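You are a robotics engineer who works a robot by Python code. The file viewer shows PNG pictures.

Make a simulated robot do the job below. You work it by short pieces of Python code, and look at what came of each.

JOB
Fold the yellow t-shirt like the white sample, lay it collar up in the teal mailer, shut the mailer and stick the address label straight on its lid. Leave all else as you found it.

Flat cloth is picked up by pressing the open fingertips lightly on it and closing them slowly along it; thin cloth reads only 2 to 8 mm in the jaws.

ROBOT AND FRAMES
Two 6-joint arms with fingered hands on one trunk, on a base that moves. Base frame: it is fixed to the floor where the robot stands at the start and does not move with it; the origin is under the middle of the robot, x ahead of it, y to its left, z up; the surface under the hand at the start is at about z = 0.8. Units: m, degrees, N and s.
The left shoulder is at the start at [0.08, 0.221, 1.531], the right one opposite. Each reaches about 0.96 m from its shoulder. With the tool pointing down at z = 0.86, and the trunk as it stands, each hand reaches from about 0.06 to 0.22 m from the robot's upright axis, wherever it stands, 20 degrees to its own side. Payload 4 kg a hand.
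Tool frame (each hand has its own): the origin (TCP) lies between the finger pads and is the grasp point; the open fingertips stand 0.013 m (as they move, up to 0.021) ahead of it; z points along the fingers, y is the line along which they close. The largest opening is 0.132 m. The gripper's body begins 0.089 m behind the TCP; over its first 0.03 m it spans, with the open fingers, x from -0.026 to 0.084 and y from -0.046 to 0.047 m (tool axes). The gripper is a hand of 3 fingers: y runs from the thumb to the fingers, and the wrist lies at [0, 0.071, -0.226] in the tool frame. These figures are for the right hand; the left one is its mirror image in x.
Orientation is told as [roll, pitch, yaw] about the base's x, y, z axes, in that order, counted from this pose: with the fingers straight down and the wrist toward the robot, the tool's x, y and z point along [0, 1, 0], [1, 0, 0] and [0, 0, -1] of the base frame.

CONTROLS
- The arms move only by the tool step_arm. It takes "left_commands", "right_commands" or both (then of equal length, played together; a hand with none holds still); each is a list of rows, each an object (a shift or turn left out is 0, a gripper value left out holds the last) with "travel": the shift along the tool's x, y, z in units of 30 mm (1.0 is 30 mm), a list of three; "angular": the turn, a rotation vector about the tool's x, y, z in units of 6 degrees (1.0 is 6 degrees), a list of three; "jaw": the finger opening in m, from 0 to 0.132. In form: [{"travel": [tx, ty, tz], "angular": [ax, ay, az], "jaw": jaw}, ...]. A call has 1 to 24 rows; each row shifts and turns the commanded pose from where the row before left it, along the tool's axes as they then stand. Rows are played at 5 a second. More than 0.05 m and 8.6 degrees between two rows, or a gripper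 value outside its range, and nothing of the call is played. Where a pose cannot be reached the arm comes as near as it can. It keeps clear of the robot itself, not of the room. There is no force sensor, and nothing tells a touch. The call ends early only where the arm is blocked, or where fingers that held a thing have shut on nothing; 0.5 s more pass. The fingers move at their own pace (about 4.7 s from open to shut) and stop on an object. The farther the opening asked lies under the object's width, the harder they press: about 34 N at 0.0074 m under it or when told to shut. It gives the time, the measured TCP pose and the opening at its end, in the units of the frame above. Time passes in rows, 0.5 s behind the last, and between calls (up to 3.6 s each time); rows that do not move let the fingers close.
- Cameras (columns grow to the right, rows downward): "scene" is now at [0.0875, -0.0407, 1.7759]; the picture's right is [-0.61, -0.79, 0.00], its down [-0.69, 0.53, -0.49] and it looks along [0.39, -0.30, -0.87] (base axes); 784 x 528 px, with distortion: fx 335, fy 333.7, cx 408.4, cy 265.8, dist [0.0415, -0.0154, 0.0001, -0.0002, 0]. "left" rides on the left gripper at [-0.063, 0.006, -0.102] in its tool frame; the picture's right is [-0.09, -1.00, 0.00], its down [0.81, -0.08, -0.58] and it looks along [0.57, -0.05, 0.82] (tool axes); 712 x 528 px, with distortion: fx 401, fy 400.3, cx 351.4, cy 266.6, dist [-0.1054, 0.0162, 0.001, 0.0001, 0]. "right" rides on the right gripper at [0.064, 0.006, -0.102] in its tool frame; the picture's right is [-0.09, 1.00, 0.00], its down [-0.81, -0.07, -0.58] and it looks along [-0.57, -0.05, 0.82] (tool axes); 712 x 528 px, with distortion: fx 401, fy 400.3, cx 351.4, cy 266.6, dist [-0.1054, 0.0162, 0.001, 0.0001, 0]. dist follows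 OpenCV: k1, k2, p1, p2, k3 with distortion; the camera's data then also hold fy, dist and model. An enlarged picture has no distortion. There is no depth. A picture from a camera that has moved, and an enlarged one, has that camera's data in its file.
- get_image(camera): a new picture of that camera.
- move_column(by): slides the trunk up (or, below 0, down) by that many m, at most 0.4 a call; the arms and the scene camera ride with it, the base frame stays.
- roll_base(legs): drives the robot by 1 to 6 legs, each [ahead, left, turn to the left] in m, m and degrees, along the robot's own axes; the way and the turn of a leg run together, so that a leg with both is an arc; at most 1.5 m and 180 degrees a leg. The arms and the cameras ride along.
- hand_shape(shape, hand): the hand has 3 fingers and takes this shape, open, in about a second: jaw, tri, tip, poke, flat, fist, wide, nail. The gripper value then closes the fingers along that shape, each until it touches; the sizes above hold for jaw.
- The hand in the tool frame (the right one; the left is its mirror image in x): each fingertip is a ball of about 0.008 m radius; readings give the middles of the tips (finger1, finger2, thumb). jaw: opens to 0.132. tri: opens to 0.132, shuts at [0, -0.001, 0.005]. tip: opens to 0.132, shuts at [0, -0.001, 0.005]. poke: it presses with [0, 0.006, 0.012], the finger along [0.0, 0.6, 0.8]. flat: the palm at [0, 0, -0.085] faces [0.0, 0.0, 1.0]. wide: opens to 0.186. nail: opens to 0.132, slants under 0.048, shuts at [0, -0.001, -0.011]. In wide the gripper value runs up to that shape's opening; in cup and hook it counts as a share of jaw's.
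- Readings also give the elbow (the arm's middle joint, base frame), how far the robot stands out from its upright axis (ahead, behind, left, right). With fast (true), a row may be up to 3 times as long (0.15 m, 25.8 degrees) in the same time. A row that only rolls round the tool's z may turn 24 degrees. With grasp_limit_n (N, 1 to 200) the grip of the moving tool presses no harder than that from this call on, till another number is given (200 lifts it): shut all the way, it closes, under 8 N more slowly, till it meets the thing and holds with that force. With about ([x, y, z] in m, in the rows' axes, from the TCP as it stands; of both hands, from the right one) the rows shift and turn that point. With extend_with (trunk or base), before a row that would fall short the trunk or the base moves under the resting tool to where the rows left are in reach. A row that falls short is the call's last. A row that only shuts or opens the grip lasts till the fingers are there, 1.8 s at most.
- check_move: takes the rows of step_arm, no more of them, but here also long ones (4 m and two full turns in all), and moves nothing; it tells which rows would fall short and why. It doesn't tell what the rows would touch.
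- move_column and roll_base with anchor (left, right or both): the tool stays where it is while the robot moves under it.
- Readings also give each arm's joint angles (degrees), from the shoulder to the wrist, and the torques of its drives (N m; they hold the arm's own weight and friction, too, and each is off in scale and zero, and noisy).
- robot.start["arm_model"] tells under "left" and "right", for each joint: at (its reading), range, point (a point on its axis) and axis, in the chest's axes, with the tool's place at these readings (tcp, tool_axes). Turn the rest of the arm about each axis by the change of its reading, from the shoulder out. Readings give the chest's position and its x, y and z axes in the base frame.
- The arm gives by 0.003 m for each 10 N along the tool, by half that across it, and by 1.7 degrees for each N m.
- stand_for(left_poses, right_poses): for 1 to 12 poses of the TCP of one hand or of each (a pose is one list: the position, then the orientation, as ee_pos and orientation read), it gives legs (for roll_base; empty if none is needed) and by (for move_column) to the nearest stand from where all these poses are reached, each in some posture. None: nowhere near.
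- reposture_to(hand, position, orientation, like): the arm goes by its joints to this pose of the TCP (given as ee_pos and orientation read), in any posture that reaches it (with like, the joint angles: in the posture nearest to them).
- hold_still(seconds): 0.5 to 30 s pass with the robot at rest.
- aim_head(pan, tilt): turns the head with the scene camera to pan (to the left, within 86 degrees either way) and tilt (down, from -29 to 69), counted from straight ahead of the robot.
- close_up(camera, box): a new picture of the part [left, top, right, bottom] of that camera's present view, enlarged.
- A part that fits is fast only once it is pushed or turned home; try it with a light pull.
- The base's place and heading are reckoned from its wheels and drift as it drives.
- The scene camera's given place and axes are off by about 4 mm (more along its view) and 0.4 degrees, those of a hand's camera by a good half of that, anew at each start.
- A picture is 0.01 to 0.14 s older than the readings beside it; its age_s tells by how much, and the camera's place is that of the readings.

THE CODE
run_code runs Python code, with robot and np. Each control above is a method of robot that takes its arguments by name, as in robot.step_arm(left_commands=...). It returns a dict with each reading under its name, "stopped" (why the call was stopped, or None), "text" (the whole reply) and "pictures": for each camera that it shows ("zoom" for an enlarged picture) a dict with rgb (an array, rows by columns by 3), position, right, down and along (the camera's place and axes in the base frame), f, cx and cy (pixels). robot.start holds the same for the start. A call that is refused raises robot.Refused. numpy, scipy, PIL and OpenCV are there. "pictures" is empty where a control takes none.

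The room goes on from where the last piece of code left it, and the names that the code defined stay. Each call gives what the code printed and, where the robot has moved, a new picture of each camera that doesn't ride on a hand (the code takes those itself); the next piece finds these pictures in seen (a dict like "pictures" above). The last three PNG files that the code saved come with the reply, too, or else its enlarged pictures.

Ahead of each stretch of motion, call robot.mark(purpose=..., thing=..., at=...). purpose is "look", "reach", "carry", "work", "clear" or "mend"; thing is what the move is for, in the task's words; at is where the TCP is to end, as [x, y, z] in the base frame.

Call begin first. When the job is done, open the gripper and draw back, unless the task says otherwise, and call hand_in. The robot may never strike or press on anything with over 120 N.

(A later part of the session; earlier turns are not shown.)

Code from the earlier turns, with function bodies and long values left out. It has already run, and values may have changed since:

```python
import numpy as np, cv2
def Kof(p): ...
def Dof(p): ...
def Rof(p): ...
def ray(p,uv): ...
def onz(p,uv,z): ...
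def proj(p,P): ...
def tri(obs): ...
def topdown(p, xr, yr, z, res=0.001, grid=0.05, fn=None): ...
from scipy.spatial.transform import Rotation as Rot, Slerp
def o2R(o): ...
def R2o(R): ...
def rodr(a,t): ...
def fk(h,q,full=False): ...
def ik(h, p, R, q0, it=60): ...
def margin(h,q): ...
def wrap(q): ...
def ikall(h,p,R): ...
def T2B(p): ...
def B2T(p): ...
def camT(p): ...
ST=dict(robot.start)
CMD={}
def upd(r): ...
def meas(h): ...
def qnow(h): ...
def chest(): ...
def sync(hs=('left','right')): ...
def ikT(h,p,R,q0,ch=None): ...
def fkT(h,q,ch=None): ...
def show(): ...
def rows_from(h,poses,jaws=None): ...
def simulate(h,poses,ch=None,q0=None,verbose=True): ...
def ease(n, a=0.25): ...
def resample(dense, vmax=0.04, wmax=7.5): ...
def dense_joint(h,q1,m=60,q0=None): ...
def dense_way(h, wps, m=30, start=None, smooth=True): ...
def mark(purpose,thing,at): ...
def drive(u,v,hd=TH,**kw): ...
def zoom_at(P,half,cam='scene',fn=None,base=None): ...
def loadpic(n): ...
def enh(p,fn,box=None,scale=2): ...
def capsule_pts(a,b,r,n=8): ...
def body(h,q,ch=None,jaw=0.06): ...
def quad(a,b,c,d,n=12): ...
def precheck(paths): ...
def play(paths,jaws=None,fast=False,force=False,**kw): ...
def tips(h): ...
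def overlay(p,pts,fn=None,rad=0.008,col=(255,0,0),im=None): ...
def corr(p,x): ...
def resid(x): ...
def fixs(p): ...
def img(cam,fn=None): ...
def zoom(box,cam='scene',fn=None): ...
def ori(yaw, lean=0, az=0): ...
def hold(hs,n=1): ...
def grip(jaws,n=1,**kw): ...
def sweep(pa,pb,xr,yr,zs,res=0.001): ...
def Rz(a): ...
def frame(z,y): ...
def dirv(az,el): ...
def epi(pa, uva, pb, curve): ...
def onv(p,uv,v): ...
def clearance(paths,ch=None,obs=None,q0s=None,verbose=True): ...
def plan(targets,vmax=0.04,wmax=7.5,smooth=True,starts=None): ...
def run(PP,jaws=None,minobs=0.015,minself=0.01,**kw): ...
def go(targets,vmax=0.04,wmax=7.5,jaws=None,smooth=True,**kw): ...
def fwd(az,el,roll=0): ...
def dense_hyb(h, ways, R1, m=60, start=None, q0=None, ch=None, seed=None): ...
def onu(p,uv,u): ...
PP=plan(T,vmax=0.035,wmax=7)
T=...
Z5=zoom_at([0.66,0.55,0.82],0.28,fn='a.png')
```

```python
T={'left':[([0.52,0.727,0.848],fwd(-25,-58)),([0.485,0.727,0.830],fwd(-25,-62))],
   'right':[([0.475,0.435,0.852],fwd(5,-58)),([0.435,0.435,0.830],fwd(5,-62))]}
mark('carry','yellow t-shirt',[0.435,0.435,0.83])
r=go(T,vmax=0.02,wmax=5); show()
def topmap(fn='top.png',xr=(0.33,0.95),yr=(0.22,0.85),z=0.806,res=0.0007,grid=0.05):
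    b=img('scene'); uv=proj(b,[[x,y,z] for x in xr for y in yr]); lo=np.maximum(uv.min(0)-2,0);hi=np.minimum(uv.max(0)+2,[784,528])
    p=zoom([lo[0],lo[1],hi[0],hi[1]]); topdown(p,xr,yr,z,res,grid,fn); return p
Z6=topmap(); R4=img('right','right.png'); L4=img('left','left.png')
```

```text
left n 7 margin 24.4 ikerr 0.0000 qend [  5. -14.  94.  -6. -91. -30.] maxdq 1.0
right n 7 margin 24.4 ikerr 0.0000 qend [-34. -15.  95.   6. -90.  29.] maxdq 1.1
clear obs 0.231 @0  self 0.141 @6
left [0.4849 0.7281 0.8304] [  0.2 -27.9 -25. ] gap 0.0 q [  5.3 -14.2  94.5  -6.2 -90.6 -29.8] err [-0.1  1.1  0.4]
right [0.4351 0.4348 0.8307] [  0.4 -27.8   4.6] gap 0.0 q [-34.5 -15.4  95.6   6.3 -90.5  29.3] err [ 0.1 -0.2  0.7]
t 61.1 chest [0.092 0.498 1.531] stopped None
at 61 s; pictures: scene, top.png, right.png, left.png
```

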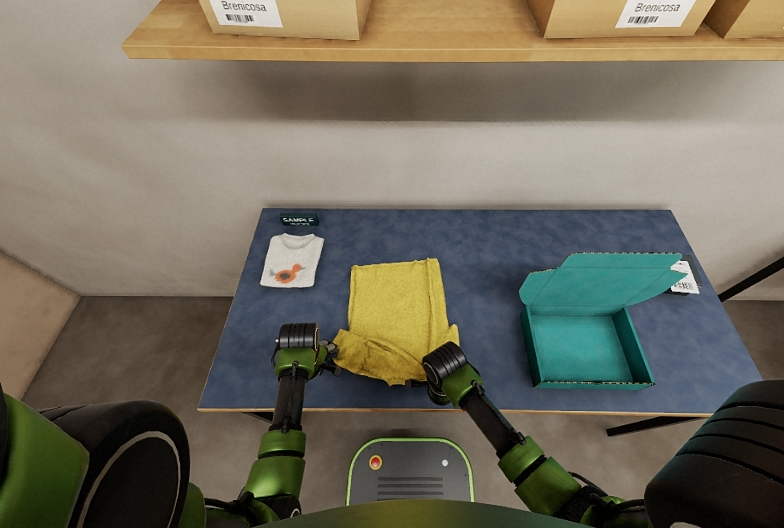

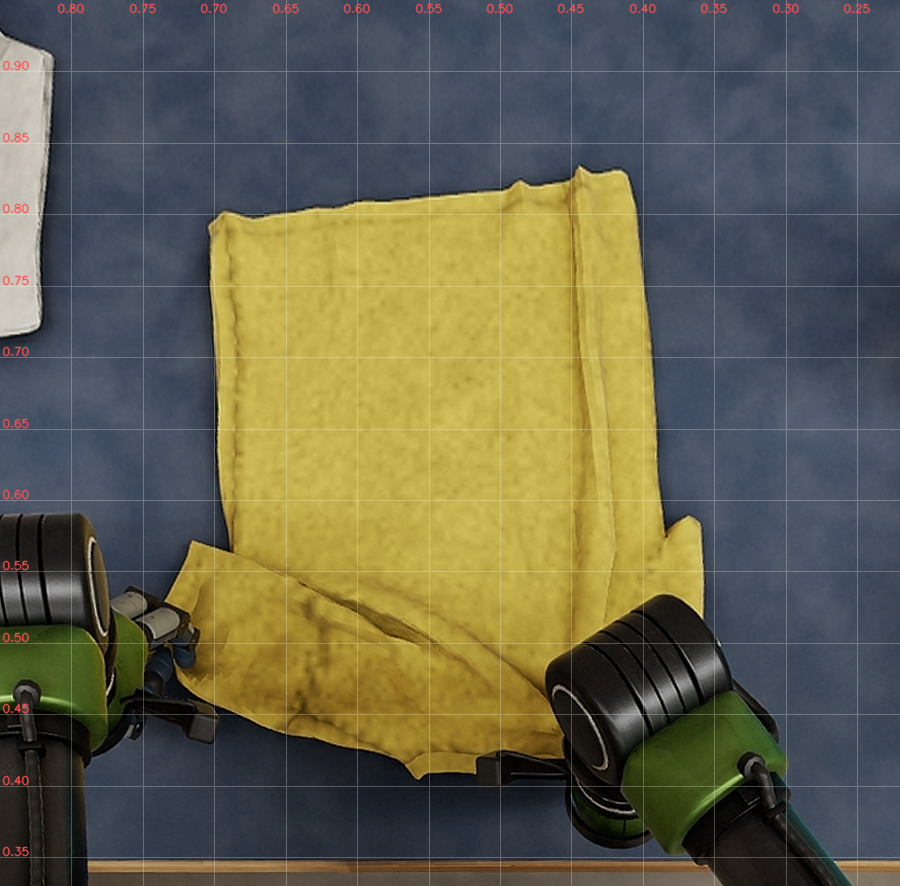

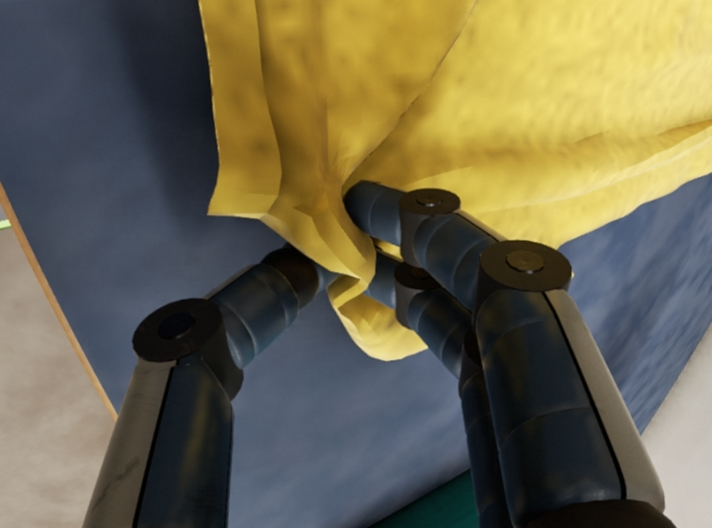

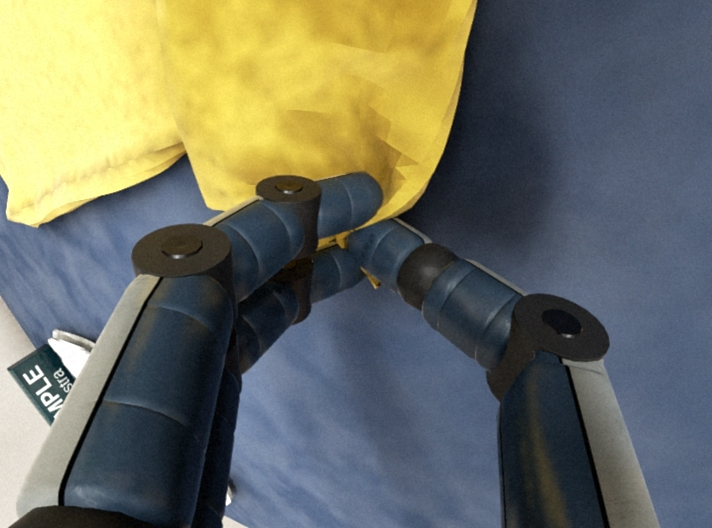

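```python
mark('work','yellow t-shirt',[0.425,0.737,0.83])
r=go({'left':[([0.425,0.737,0.830],fwd(-25,-66))]},vmax=0.015,wmax=5); show()
Z6=topmap(); L4=img('left','left.png')
```

```text
left n 5 margin 22.2 ikerr 0.0000 qend [  7. -20.  99.  -8. -93. -32.] maxdq 1.6
clear obs 0.454 @0  self 0.141 @0
left [0.4249 0.7379 0.8304] [ -0.1 -24.1 -24.8] gap 0.0 q [  7.3 -20.8 100.   -8.4 -92.7 -31.8] err [-0.1  0.9  0.4]
right [0.4347 0.4348 0.8304] [  0.4 -27.9   4.6] gap 0.0 q [-34.5 -15.5  95.5   6.3 -90.4  29.3] err [-0.3 -0.2  0.4]
t 63.3 chest [0.092 0.498 1.531] stopped None
at 63 s; pictures: scene, top.png, left.png
```

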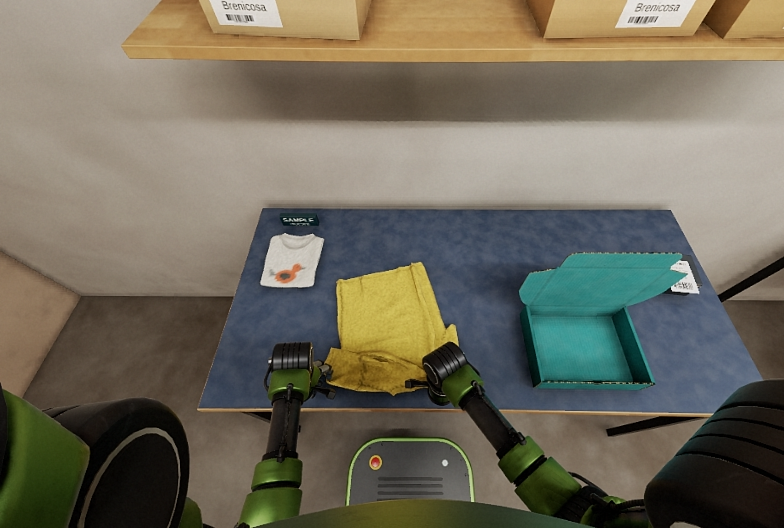

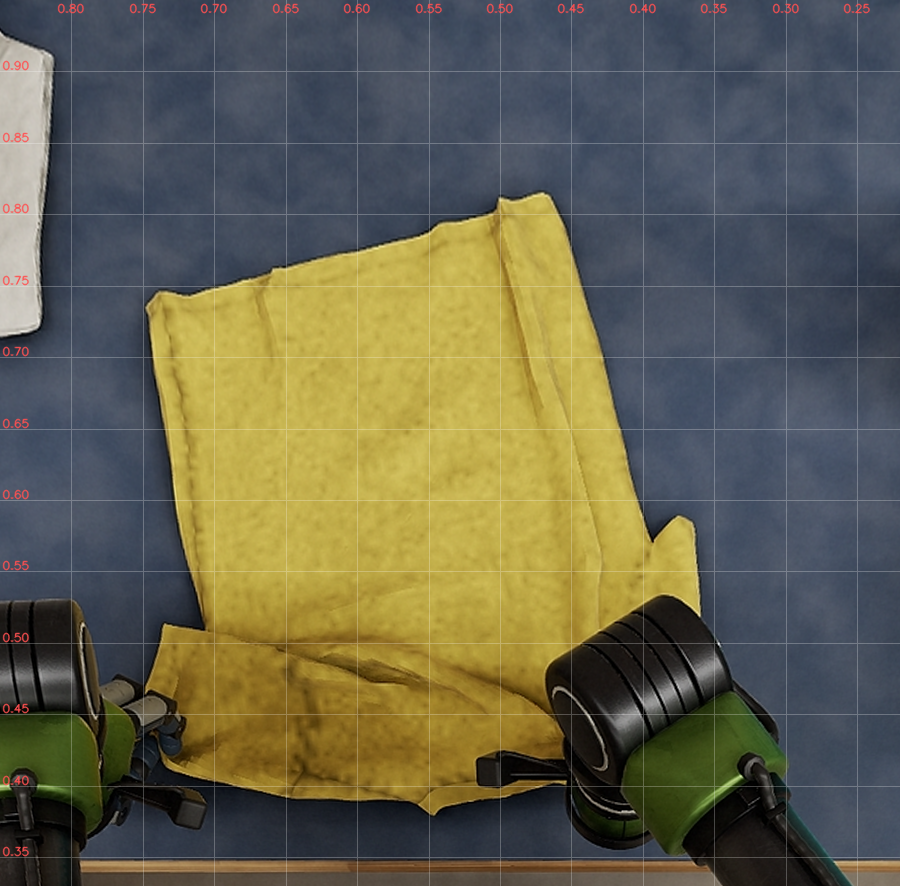

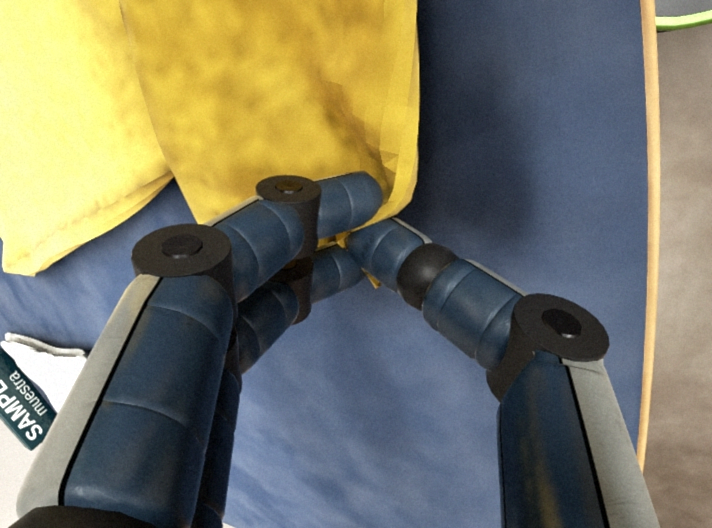

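```python
mark('clear','yellow t-shirt',[0.46,0.27,0.93])
p,R=CMD['right']
PP=plan({'right':[([0.40,0.42,0.835],fwd(5,-60)),([0.40,0.36,0.885],fwd(-15,-68)),([0.46,0.27,0.93],ori(-60))]},vmax=0.025,wmax=7)
PP['right']=[(p+[0,0,0.001],R)]*4+PP['right']
clearance(PP); print(precheck(PP))
```

```text
right n 19 margin -5.9 ikerr 0.0000 qend [  12.   -7.  104.   34. -121.   59.] maxdq 5.0
clear obs 0.104 @18  self 0.147 @4
CHECK: right hand would fall short: row 16, 17, 18 (row 16: joint 5 at its end (1 is at the shoulder); short by 0.015 m and 5.0 degrees; the last pose is in reach with the trunk moved by 0.05 m; with extend_with the robot looks for a place from which the rows are in reach)
right fingertips at the last pose, as now bent (base frame): [[0.541, 0.066, 0.923], [0.517, 0.065, 0.924], [0.528, 0.078, 0.925]]
False
at 63 s; pictures: scene
```

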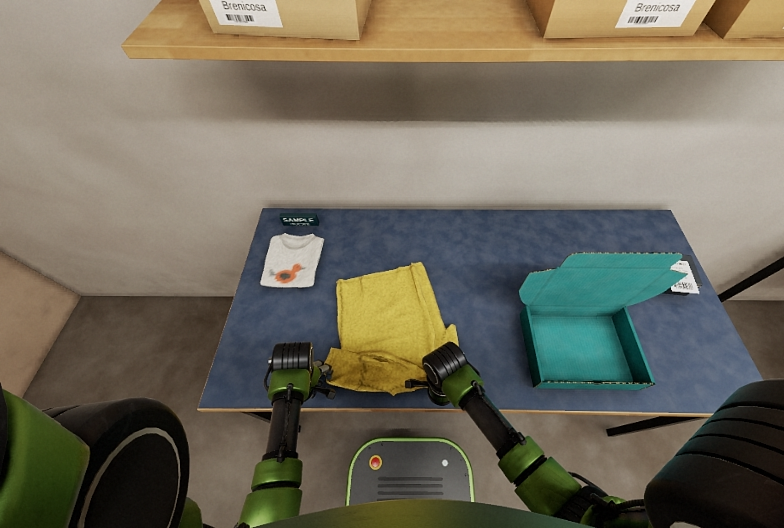

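```python
p,R=CMD['right']
PP=plan({'right':[([0.40,0.42,0.835],fwd(5,-60)),([0.40,0.36,0.875],fwd(-15,-66)),([0.43,0.29,0.91],ori(-55,14,0))]},vmax=0.025,wmax=7)
PP['right']=[(p+[0,0,0.001],R)]*4+PP['right']
r=run(PP,jaws={'right':0.03}); show()
Z6=topmap(); R4=img('right','right.png')
```

```text
right n 17 margin 8.0 ikerr 0.0000 qend [  11.  -20.  112.   31. -107.   45.] maxdq 5.8
clear obs 0.111 @16  self 0.147 @4
left [0.4246 0.7379 0.8299] [ -0.1 -24.1 -24.8] gap 0.0 q [  7.4 -20.9  99.9  -8.4 -92.5 -31.8] err [-0.4  0.9 -0.1]
right [0.4295 0.2896 0.9105] [ 11.6  -7.8 -55.9] gap 0.0299 q [  11.2  -20.6  112.4   30.7 -107.1   45.2] err [-0.5 -0.4  0.5]
t 67.4 chest [0.092 0.498 1.531] stopped None
at 68 s; pictures: scene, top.png, right.png
```

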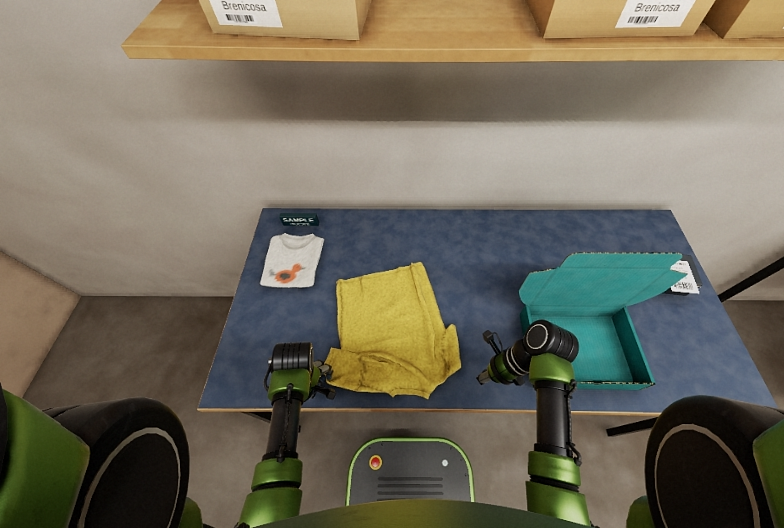

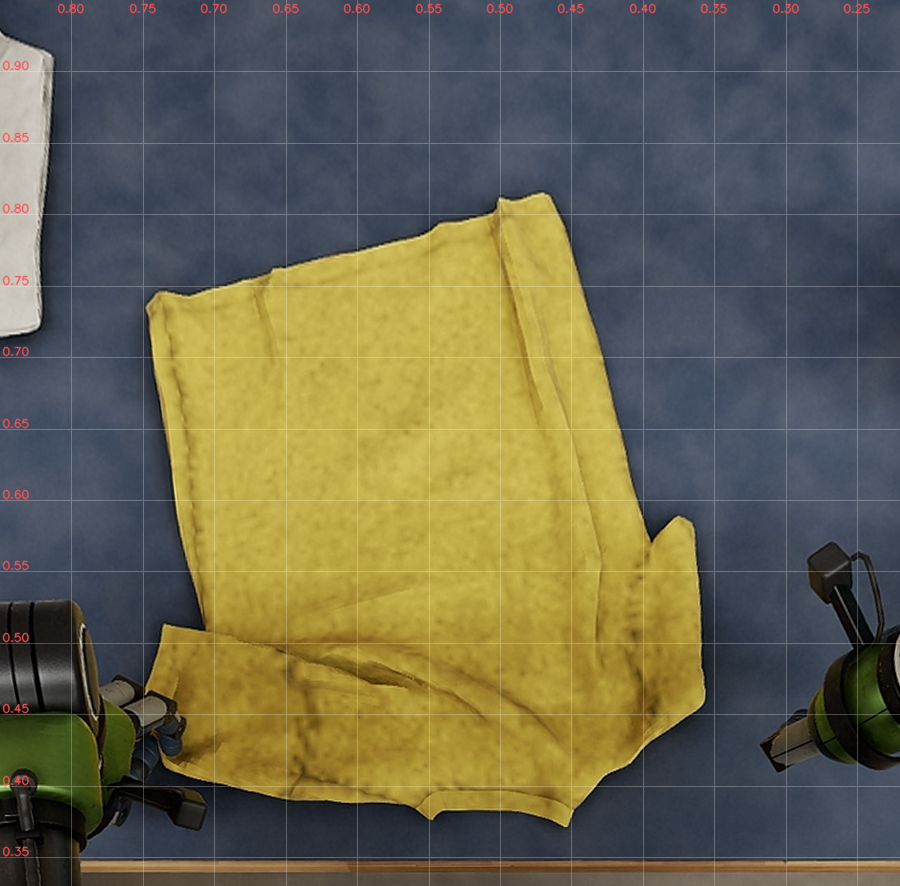

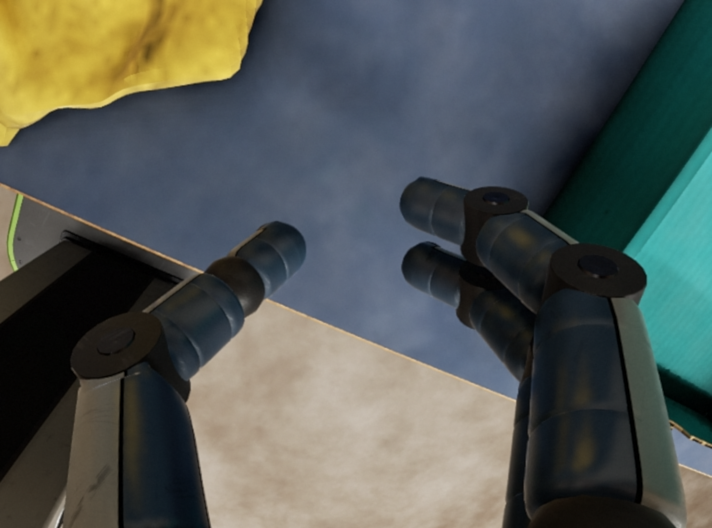

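```python
Za=zoom([385,310,485,405],fn='a.png'); Zb=zoom([315,325,425,405],fn='b.png'); Zc=zoom([0,0,300,200],'right','c.png')
```

```text
at 68 s; pictures: a.png, b.png, c.png
```

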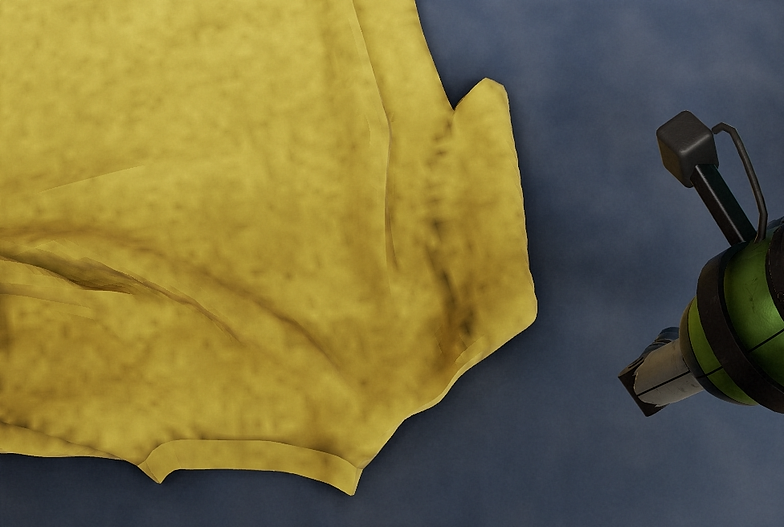

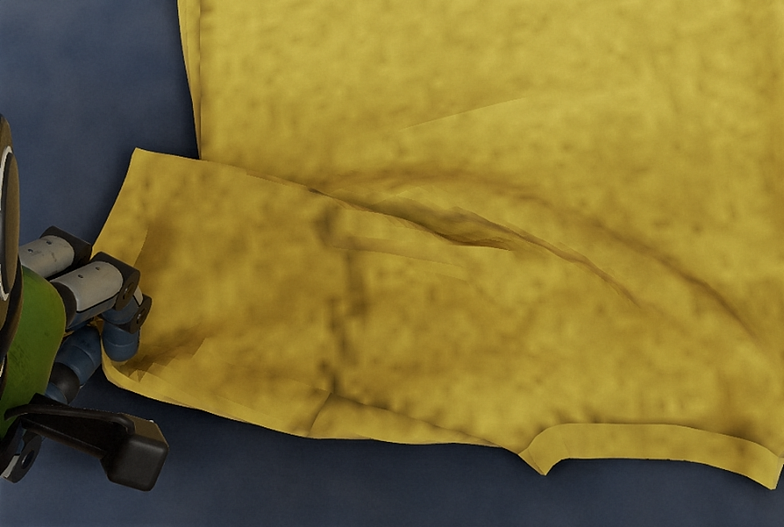

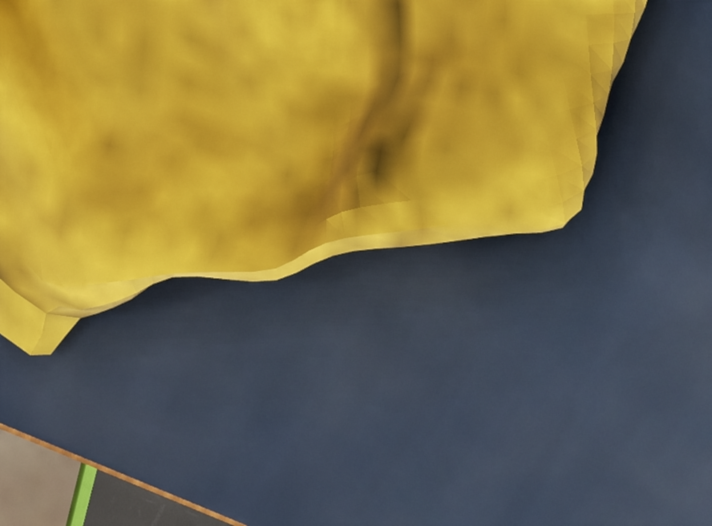

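```python
def chest_at(u,v,z,hd=0): return np.array([u+0.002,v+0.004,z]),Rz(hd)
SEED={'left':np.array([0,0,90,40,-70,100.]),'right':np.array([0,0,90,40,-70,100.])}
def reach(h,P,R,ch,seed=None):
    q,e=ikT(h,np.array(P,float),R,SEED[h] if seed is None else seed,ch); return q,(margin(h,q) if e<1e-3 else -99)
for zc in (1.50,1.45,1.42):
  for bu,bv in((0.09,0.62),(0.12,0.62)):
    ch=chest_at(bu,bv,zc);print('--',zc,bu,bv)
    for h,P,R in(('left',[0.725,0.735,0.815],ori(103)),('left',[0.80,0.69,0.83],ori(100)),('left',[0.80,0.58,0.83],ori(100)),('right',[0.415,0.60,0.815],ori(-77)),('right',[0.47,0.71,0.815],ori(-70)),('right',[0.46,0.6,0.95],ori(-80)),('right',[0.46,0.46,0.83],ori(-100))):
        q,m=reach(h,P,R,ch);print(h,P,np.round(q),round(m))
```

```text
-- 1.5 0.09 0.62
left [0.725, 0.735, 0.815] [ -4.  35.  31.  45. -61.  87.] 29
left [0.8, 0.69, 0.83] [ -8.  44.  21.  41. -59.  90.] -99
left [0.8, 0.58, 0.83] [-18.  45.  21.  38. -53. 101.] -99
right [0.415, 0.6, 0.815] [-26. -12.  94.  40. -76.  95.] 39
right [0.47, 0.71, 0.815] [-36.   5.  76.  40. -73.  97.] 42
right [0.46, 0.6, 0.95] [-23.  -8. 112.  39. -94. 109.] 21
right [0.46, 0.46, 0.83] [  3. -15.  99.  40. -81.  92.] 34
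-- 1.5 0.12 0.62
left [0.725, 0.735, 0.815] [ -5.  26.  47.  42. -65.  92.] 45
left [0.8, 0.69, 0.83] [ -8.  43.  21.  43. -58.  87.] -99
left [0.8, 0.58, 0.83] [-18.  44.  21.  40. -52.  99.] -99
right [0.415, 0.6, 0.815] [-29. -16.  97.  40. -73.  97.] 42
right [0.47, 0.71, 0.815] [-39.   1.  80.  40. -72. 100.] 43
right [0.46, 0.6, 0.95] [-25. -12. 116.  38. -92. 111.] 23
right [0.46, 0.46, 0.83] [  3. -19. 102.  40. -80.  91.] 35
-- 1.45 0.09 0.62
left [0.725, 0.735, 0.815] [ -4.  28.  51.  40. -71.  97.] 44
left [0.8, 0.69, 0.83] [ -8.  47.  21.  42. -62.  90.] -99
left [0.8, 0.58, 0.83] [-18.  48.  21.  39. -56. 101.] -99
right [0.415, 0.6, 0.815] [-26. -14. 104.  39. -82. 100.] 33
right [0.47, 0.71, 0.815] [-36.   4.  86.  39. -79. 103.] 36
right [0.46, 0.6, 0.95] [ -23.   -6.  119.   40. -100.  115.] 15
right [0.46, 0.46, 0.83] [  3. -16. 108.  40. -87.  97.] 28
-- 1.45 0.12 0.62
left [0.725, 0.735, 0.815] [ -5.  22.  61.  40. -74.  99.] 41
left [0.8, 0.69, 0.83] [ -8.  43.  27.  43. -64.  91.] 25
left [0.8, 0.58, 0.83] [-18.  47.  21.  42. -55.  99.] -99
right [0.415, 0.6, 0.815] [-29. -18. 107.  39. -80. 102.] 35
right [0.47, 0.71, 0.815] [-39.   0.  90.  38. -78. 105.] 37
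right [0.46, 0.6, 0.95] [-25. -10. 123.  39. -99. 116.] 16
right [0.46, 0.46, 0.83] [  3. -20. 111.  40. -87.  96.] 28
-- 1.42 0.09 0.62
left [0.725, 0.735, 0.815] [ -4.  27.  59.  39. -76. 101.] 39
left [0.8, 0.69, 0.83] [ -8.  61.  -4.  48. -55.  80.] -99
left [0.8, 0.58, 0.83] [-18.  49.  23.  39. -59. 102.] -99
right [0.415, 0.6, 0.815] [-26. -14. 109.  39. -86. 103.] 29
right [0.47, 0.71, 0.815] [-36.   3.  91.  38. -83. 106.] 32
right [0.46, 0.6, 0.95] [ -23.   -4.  123.   40. -104.  118.] 11
right [0.46, 0.46, 0.83] [  3. -16. 113.  40. -91. 100.] 24
-- 1.42 0.12 0.62
left [0.725, 0.735, 0.815] [ -5.  21.  68.  39. -78. 103.] 37
left [0.8, 0.69, 0.83] [ -8.  39.  41.  40. -71.  98.] 39
left [0.8, 0.58, 0.83] [-18.  51.  17.  43. -56.  97.] 15
right [0.415, 0.6, 0.815] [-29. -18. 112.  39. -83. 105.] 32
right [0.47, 0.71, 0.815] [-39.  -0.  96.  38. -82. 108.] 33
right [0.46, 0.6, 0.95] [ -25.   -8.  127.   40. -103.  120.] 12
right [0.46, 0.46, 0.83] [  3. -20. 117.  40. -90.  99.] 25
at 68 s; pictures: none, as the robot has not moved
```

```python
def cat(*Ls):
    out=list(Ls[0])
    for L in Ls[1:]: out+=list(L[1:])
    return out
def padto(L,m):
    t=np.linspace(0,len(L)-1,m);P=np.array([x[0] for x in L]);sl=Slerp(np.arange(len(L)),Rot.from_matrix(np.array([x[1] for x in L])))
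    return [(np.array([np.interp(s,np.arange(len(L)),P[:,k]) for k in range(3)]),sl(s).as_matrix()) for s in t]
p,R=CMD['left']
L1_=dense_way('left',[([0.405,0.762,0.84],fwd(-25,-62))],m=15)
L2_=dense_hyb('left',[[0.47,0.77,0.92],[0.685,0.615,0.97]],ori(103),start=L1_[-1],seed=SEED['left'])
DL=cat(L1_,L2_)
DR=padto(dense_hyb('right',[[0.385,0.47,0.97]],ori(-80),seed=SEED['right']),len(DL))
PP=resample({'left':DL,'right':DR},vmax=0.035,wmax=8)
PP={h:[CMD[h]]*4+PP[h] for h in PP}
clearance(PP);print(precheck(PP))
```

```text
left n 27 margin 22.2 ikerr 0.0000 qend [ -4.  19.  78.  38. -85. 108.] maxdq 9.5
right n 27 margin 8.0 ikerr 0.0000 qend [-28. -19. 120.  38. -88. 111.] maxdq 5.9
clear obs 0.110 @0  self 0.159 @26
CHECK: left hand would fall short: row 6, 7, 8, 9, 10, 11, 12, 13, 14, 15, 16 (row 6: the arm would meet the robot's body; short by 0.005 m and 2.0 degrees; another posture of the arm reaches the last pose; with extend_with the robot looks for a place from which the rows are in reach)
left fingertips at the last pose, as now bent (base frame): [[0.882, 0.302, 0.965], [0.859, 0.307, 0.965], [0.869, 0.297, 0.968]]
right fingertips at the last pose, as now bent (base frame): [[0.544, 0.259, 0.965], [0.52, 0.264, 0.965], [0.543, 0.307, 0.967]]
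False
at 68 s; pictures: scene
```

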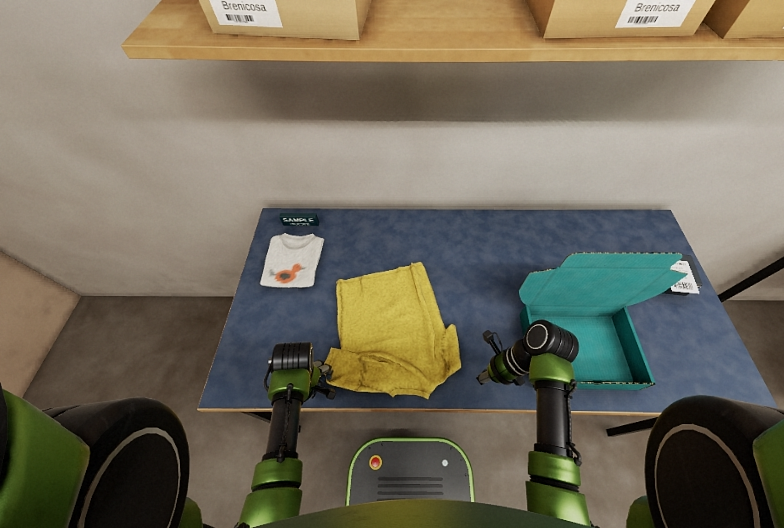

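```python
L1_=dense_way('left',[([0.422,0.775,0.838],fwd(-25,-70))],m=15)
L2_=dense_hyb('left',[[0.53,0.775,0.91],[0.685,0.615,0.97]],ori(103),start=L1_[-1],seed=SEED['left'])
DL=cat(L1_,L2_)
DR=padto(dense_hyb('right',[[0.385,0.47,0.97]],ori(-80),seed=SEED['right']),len(DL))
PP=resample({'left':DL,'right':DR},vmax=0.04,wmax=8.3)
PP={h:[CMD[h]]*3+PP[h] for h in PP}
mark('reach','yellow t-shirt',[0.725,0.735,0.86])
r=run(PP,jaws={'left':0.03}); show()
r=drive(0.13,0.62)
r=upd(robot.move_column(by=-0.10)); sync(); show()
Z6=topmap(yr=(0.25,0.88)); L4=img('left','left.png'); R4=img('right','right.png')
```

```text
left n 24 margin 18.3 ikerr 0.0000 qend [ -4.  19.  78.  38. -85. 108.] maxdq 9.6
right n 24 margin 8.0 ikerr 0.0000 qend [-28. -19. 120.  38. -88. 111.] maxdq 7.3
clear obs 0.110 @0  self 0.159 @23
left [0.6856 0.6151 0.9699] [  0.   -0.2 102.8] gap 0.031 q [ -4.3  18.4  79.5  37.9 -85.4 108. ] err [ 0.6  0.1 -0.1]
right [0.3857 0.4693 0.9702] [  0.    0.2 -80. ] gap 0.0299 q [-28.3 -19.3 120.9  37.7 -87.3 111.5] err [ 0.7 -0.7  0.2]
t 73.5 chest [0.094 0.498 1.531] stopped None
base [0.1303 0.6304 0.    ] -22.6 None
left [0.7231 0.7413 0.8703] [-1.000e-01 -1.000e-01  1.027e+02] gap 0.031 q [ -4.3  18.3  79.7  38.  -85.4 108. ] err [0. 0. 0.]
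right [0.423  0.5958 0.8714] [  0.    0.2 -80. ] gap 0.0299 q [-28.3 -19.3 121.1  37.7 -87.4 111.5] err [0. 0. 0.]
t 77.4 chest [0.132 0.625 1.431] stopped None
at 77 s; pictures: scene, top.png, left.png, right.png
```

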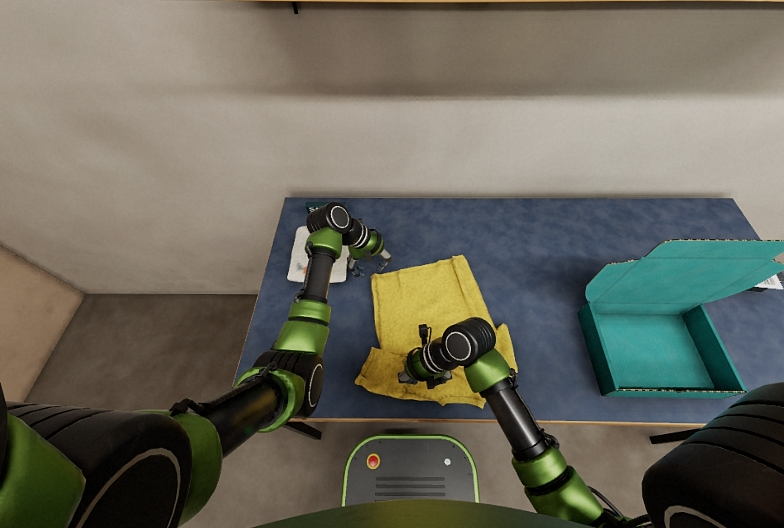

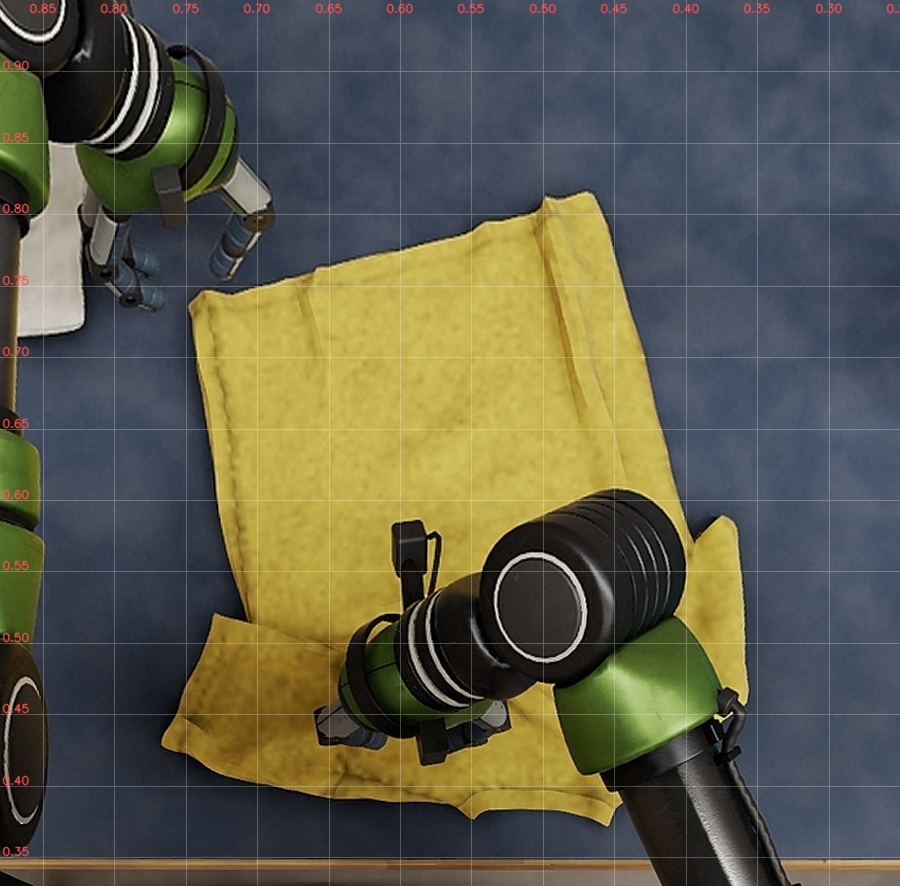

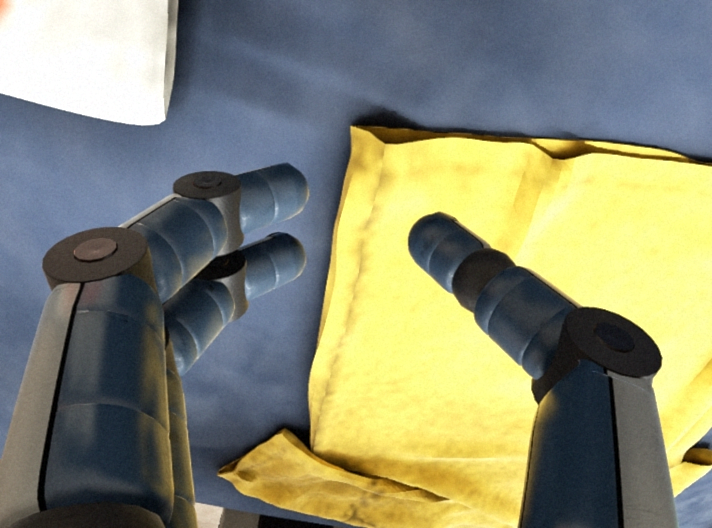

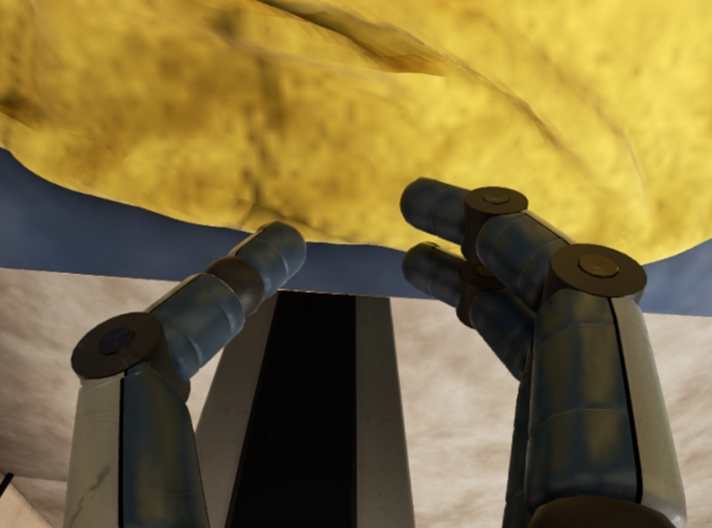

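```python
print(onz(L4,(352,127),0.808))
mark('reach','yellow t-shirt',[0.718,0.734,0.8145])
r=go({'left':[([0.718,0.735,0.835],ori(100)),([0.718,0.734,0.8145],None)],'right':[([0.416,0.603,0.84],ori(-82)),([0.415,0.603,0.8155],None)]},vmax=0.018,jaws={'left':0.034}); show()
r=grip({'left':0.0},2,grasp_limit_n=15); show(); print(ST['left_fingertips'])
L4=img('left','left.png'); R4=img('right','right.png')
```

```text
[0.73958894 0.74700333 0.808     ]
left n 4 margin 31.1 ikerr 0.0000 qend [ -5.  19.  69.  39. -79. 100.] maxdq 3.3
right n 4 margin 27.8 ikerr 0.0000 qend [-31. -20. 112.  37. -77. 109.] maxdq 3.4
clear obs 0.310 @0  self 0.155 @1
left [0.7175 0.7336 0.8162] [ 0.   0.  99.9] gap 0.0345 q [ -5.1  18.8  69.9  39.2 -79.4 100.6] err [-0.5 -0.4  1.7]
right [0.415  0.6028 0.8165] [ -0.1   0.1 -82.1] gap 0.0299 q [-30.8 -20.1 112.5  37.4 -77.4 109.5] err [ 0.  -0.2  1. ]
t 78.7 chest [0.131 0.625 1.431] stopped None
left [0.7181 0.734  0.8162] [  0.   0. 100.] gap 0.0 q [ -5.   18.8  69.9  39.2 -79.5 100.6] err [0.1 0.  1.7]
right [0.4152 0.6029 0.8166] [ -0.2   0.  -82.1] gap 0.0307 q [-30.8 -20.  112.5  37.3 -77.5 109.7] err [ 0.2 -0.1  1.1]
t 81.2 chest [0.131 0.625 1.431] stopped None
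[[-0.0125, 0.0037, 0.005], [0.0119, 0.0034, 0.0065], [-0.0005, -0.0089, 0.004]]
at 81 s; pictures: scene, left.png, right.png
```

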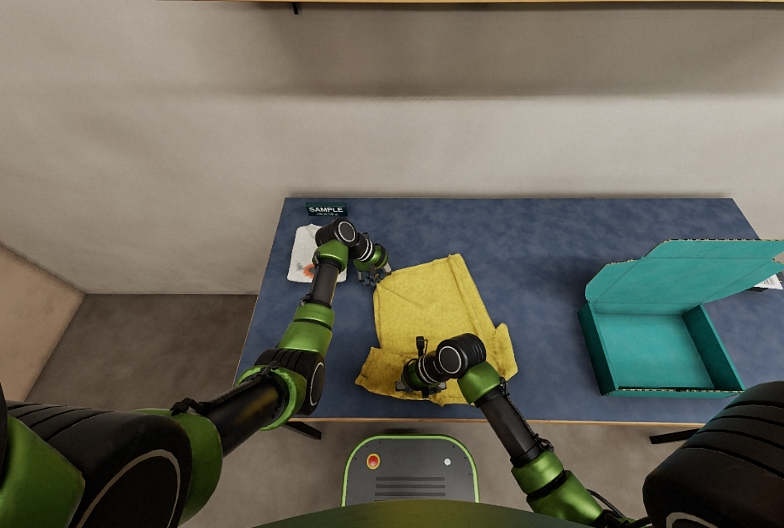

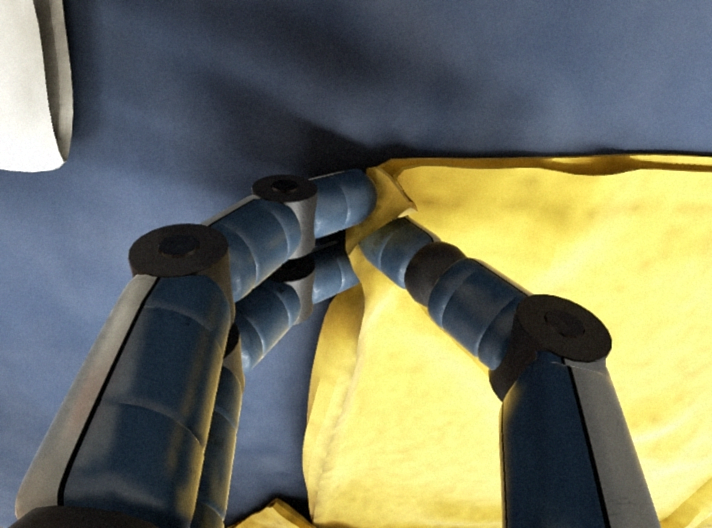

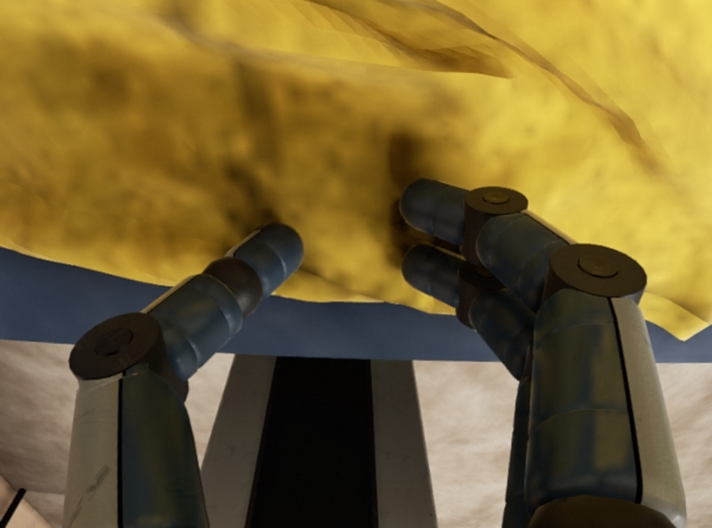

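```python
mark('work','yellow t-shirt',[0.772,0.703,0.826])
r=go({'left':[([0.728,0.731,0.826],ori(99)),([0.772,0.703,0.826],ori(93))],'right':[([0.415,0.603,0.8145],None),([0.415,0.603,0.8145],None)]},vmax=0.012); show()
Z6=topmap(yr=(0.25,0.88)); L4=img('left','left.png'); R4=img('right','right.png')
```

```text
left n 7 margin 34.7 ikerr 0.0000 qend [ -7.  32.  50.  40. -77.  93.] maxdq 4.1
right n 7 margin 35.2 ikerr 0.0000 qend [-30. -20. 112.  37. -77. 109.] maxdq 0.1
clear obs 0.312 @1  self 0.162 @0
left [0.7724 0.7037 0.8256] [ 0.1 -0.2 93. ] gap 0.0 q [ -7.5  31.5  51.6  40.1 -78.1  93.5] err [ 0.4  0.7 -0.4]
right [0.4154 0.6032 0.8166] [ -0.2  -0.1 -82.2] gap 0.0293 q [-31.  -20.  112.5  37.2 -77.5 109.9] err [0.4 0.2 2.1]
t 83.7 chest [0.131 0.625 1.431] stopped None
at 84 s; pictures: scene, top.png, left.png, right.png
```

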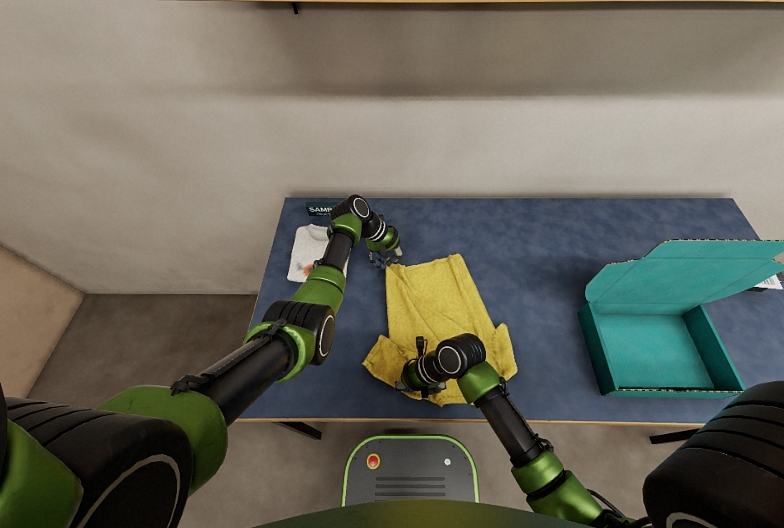

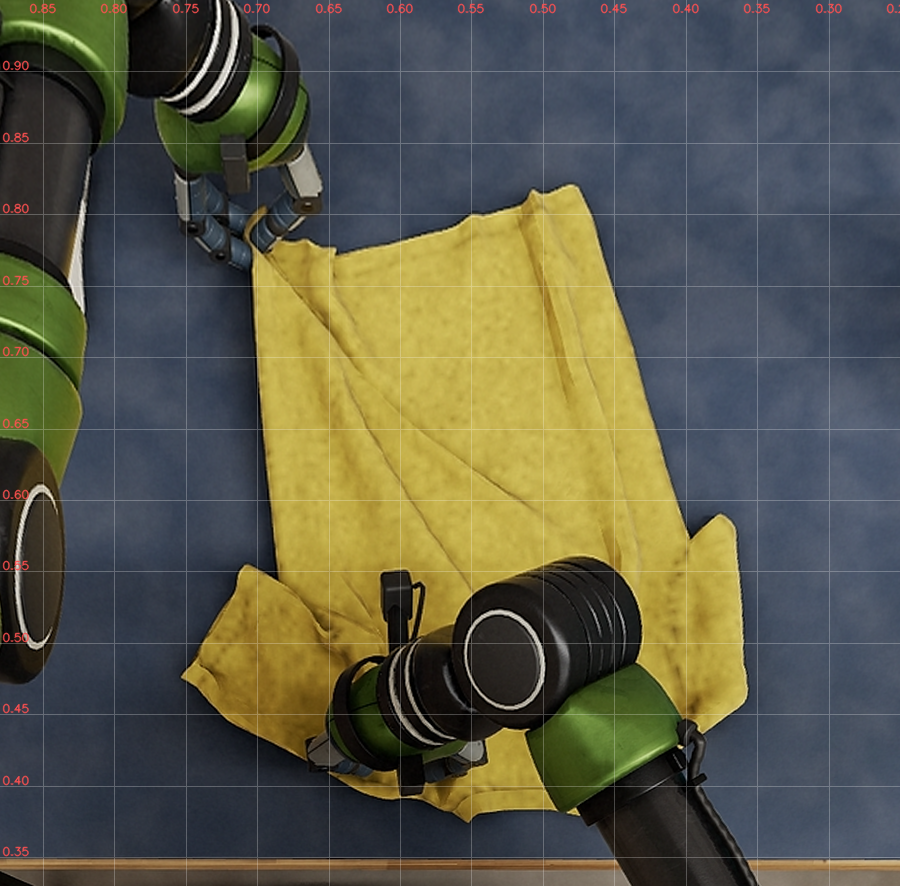

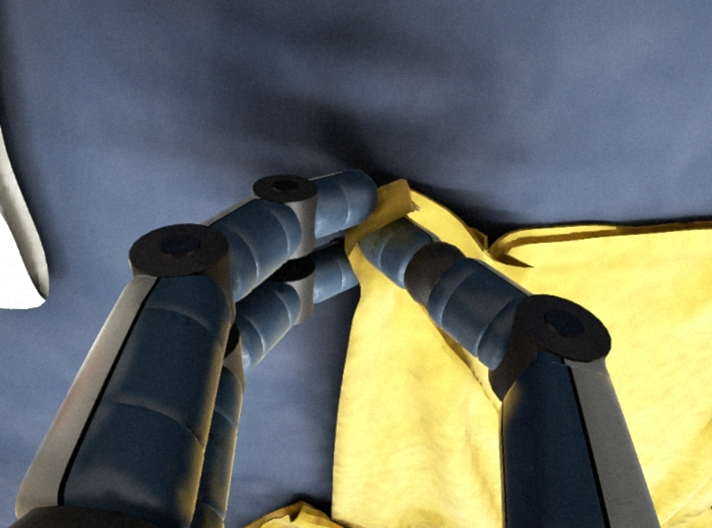

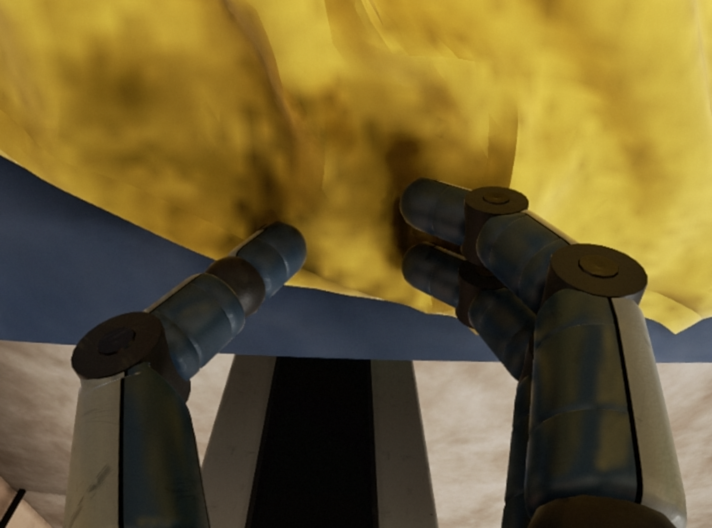

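```python
mark('work','yellow t-shirt',[0.738,0.757,0.822])
r=go({'left':[([0.757,0.735,0.826],ori(98)),([0.738,0.757,0.821],ori(103))]},vmax=0.014); show()
mark('reach','yellow t-shirt',[0.47,0.70,0.88])
r=go({'right':[([0.417,0.61,0.85],None),([0.47,0.70,0.88],ori(-72))]},vmax=0.035); show()
Z6=topmap(yr=(0.25,0.88)); L4=img('left','left.png'); R4=img('right','right.png')
```

```text
left n 6 margin 36.0 ikerr 0.0000 qend [ -2.  22.  66.  39. -79. 100.] maxdq 3.2
clear obs 0.328 @0  self 0.171 @0
left [0.7383 0.7578 0.8217] [  0.2   0.  102.7] gap 0.0 q [ -2.2  21.5  66.8  39.3 -79.3 100.4] err [0.3 0.8 0.7]
right [0.4154 0.6033 0.8161] [ -0.1   0.  -82.2] gap 0.0307 q [-30.9 -20.1 112.4  37.3 -77.3 109.7] err [0.4 0.3 1.6]
t 85.5 chest [0.131 0.625 1.431] stopped None
right n 5 margin 26.5 ikerr 0.0000 qend [-39.  -2. 107.  37. -89. 115.] maxdq 5.3
clear obs 0.314 @3  self 0.059 @4
left [0.7383 0.7581 0.8214] [  0.3   0.  102.7] gap 0.0 q [ -2.2  21.4  67.   39.2 -79.4 100.5] err [0.3 1.1 0.4]
right [0.47   0.7001 0.8797] [  0.   -0.1 -72. ] gap 0.0302 q [-39.1  -2.6 107.5  36.7 -88.4 115.6] err [ 0.   0.1 -0.3]
t 87.0 chest [0.132 0.626 1.431] stopped None
at 87 s; pictures: scene, top.png, left.png, right.png
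```

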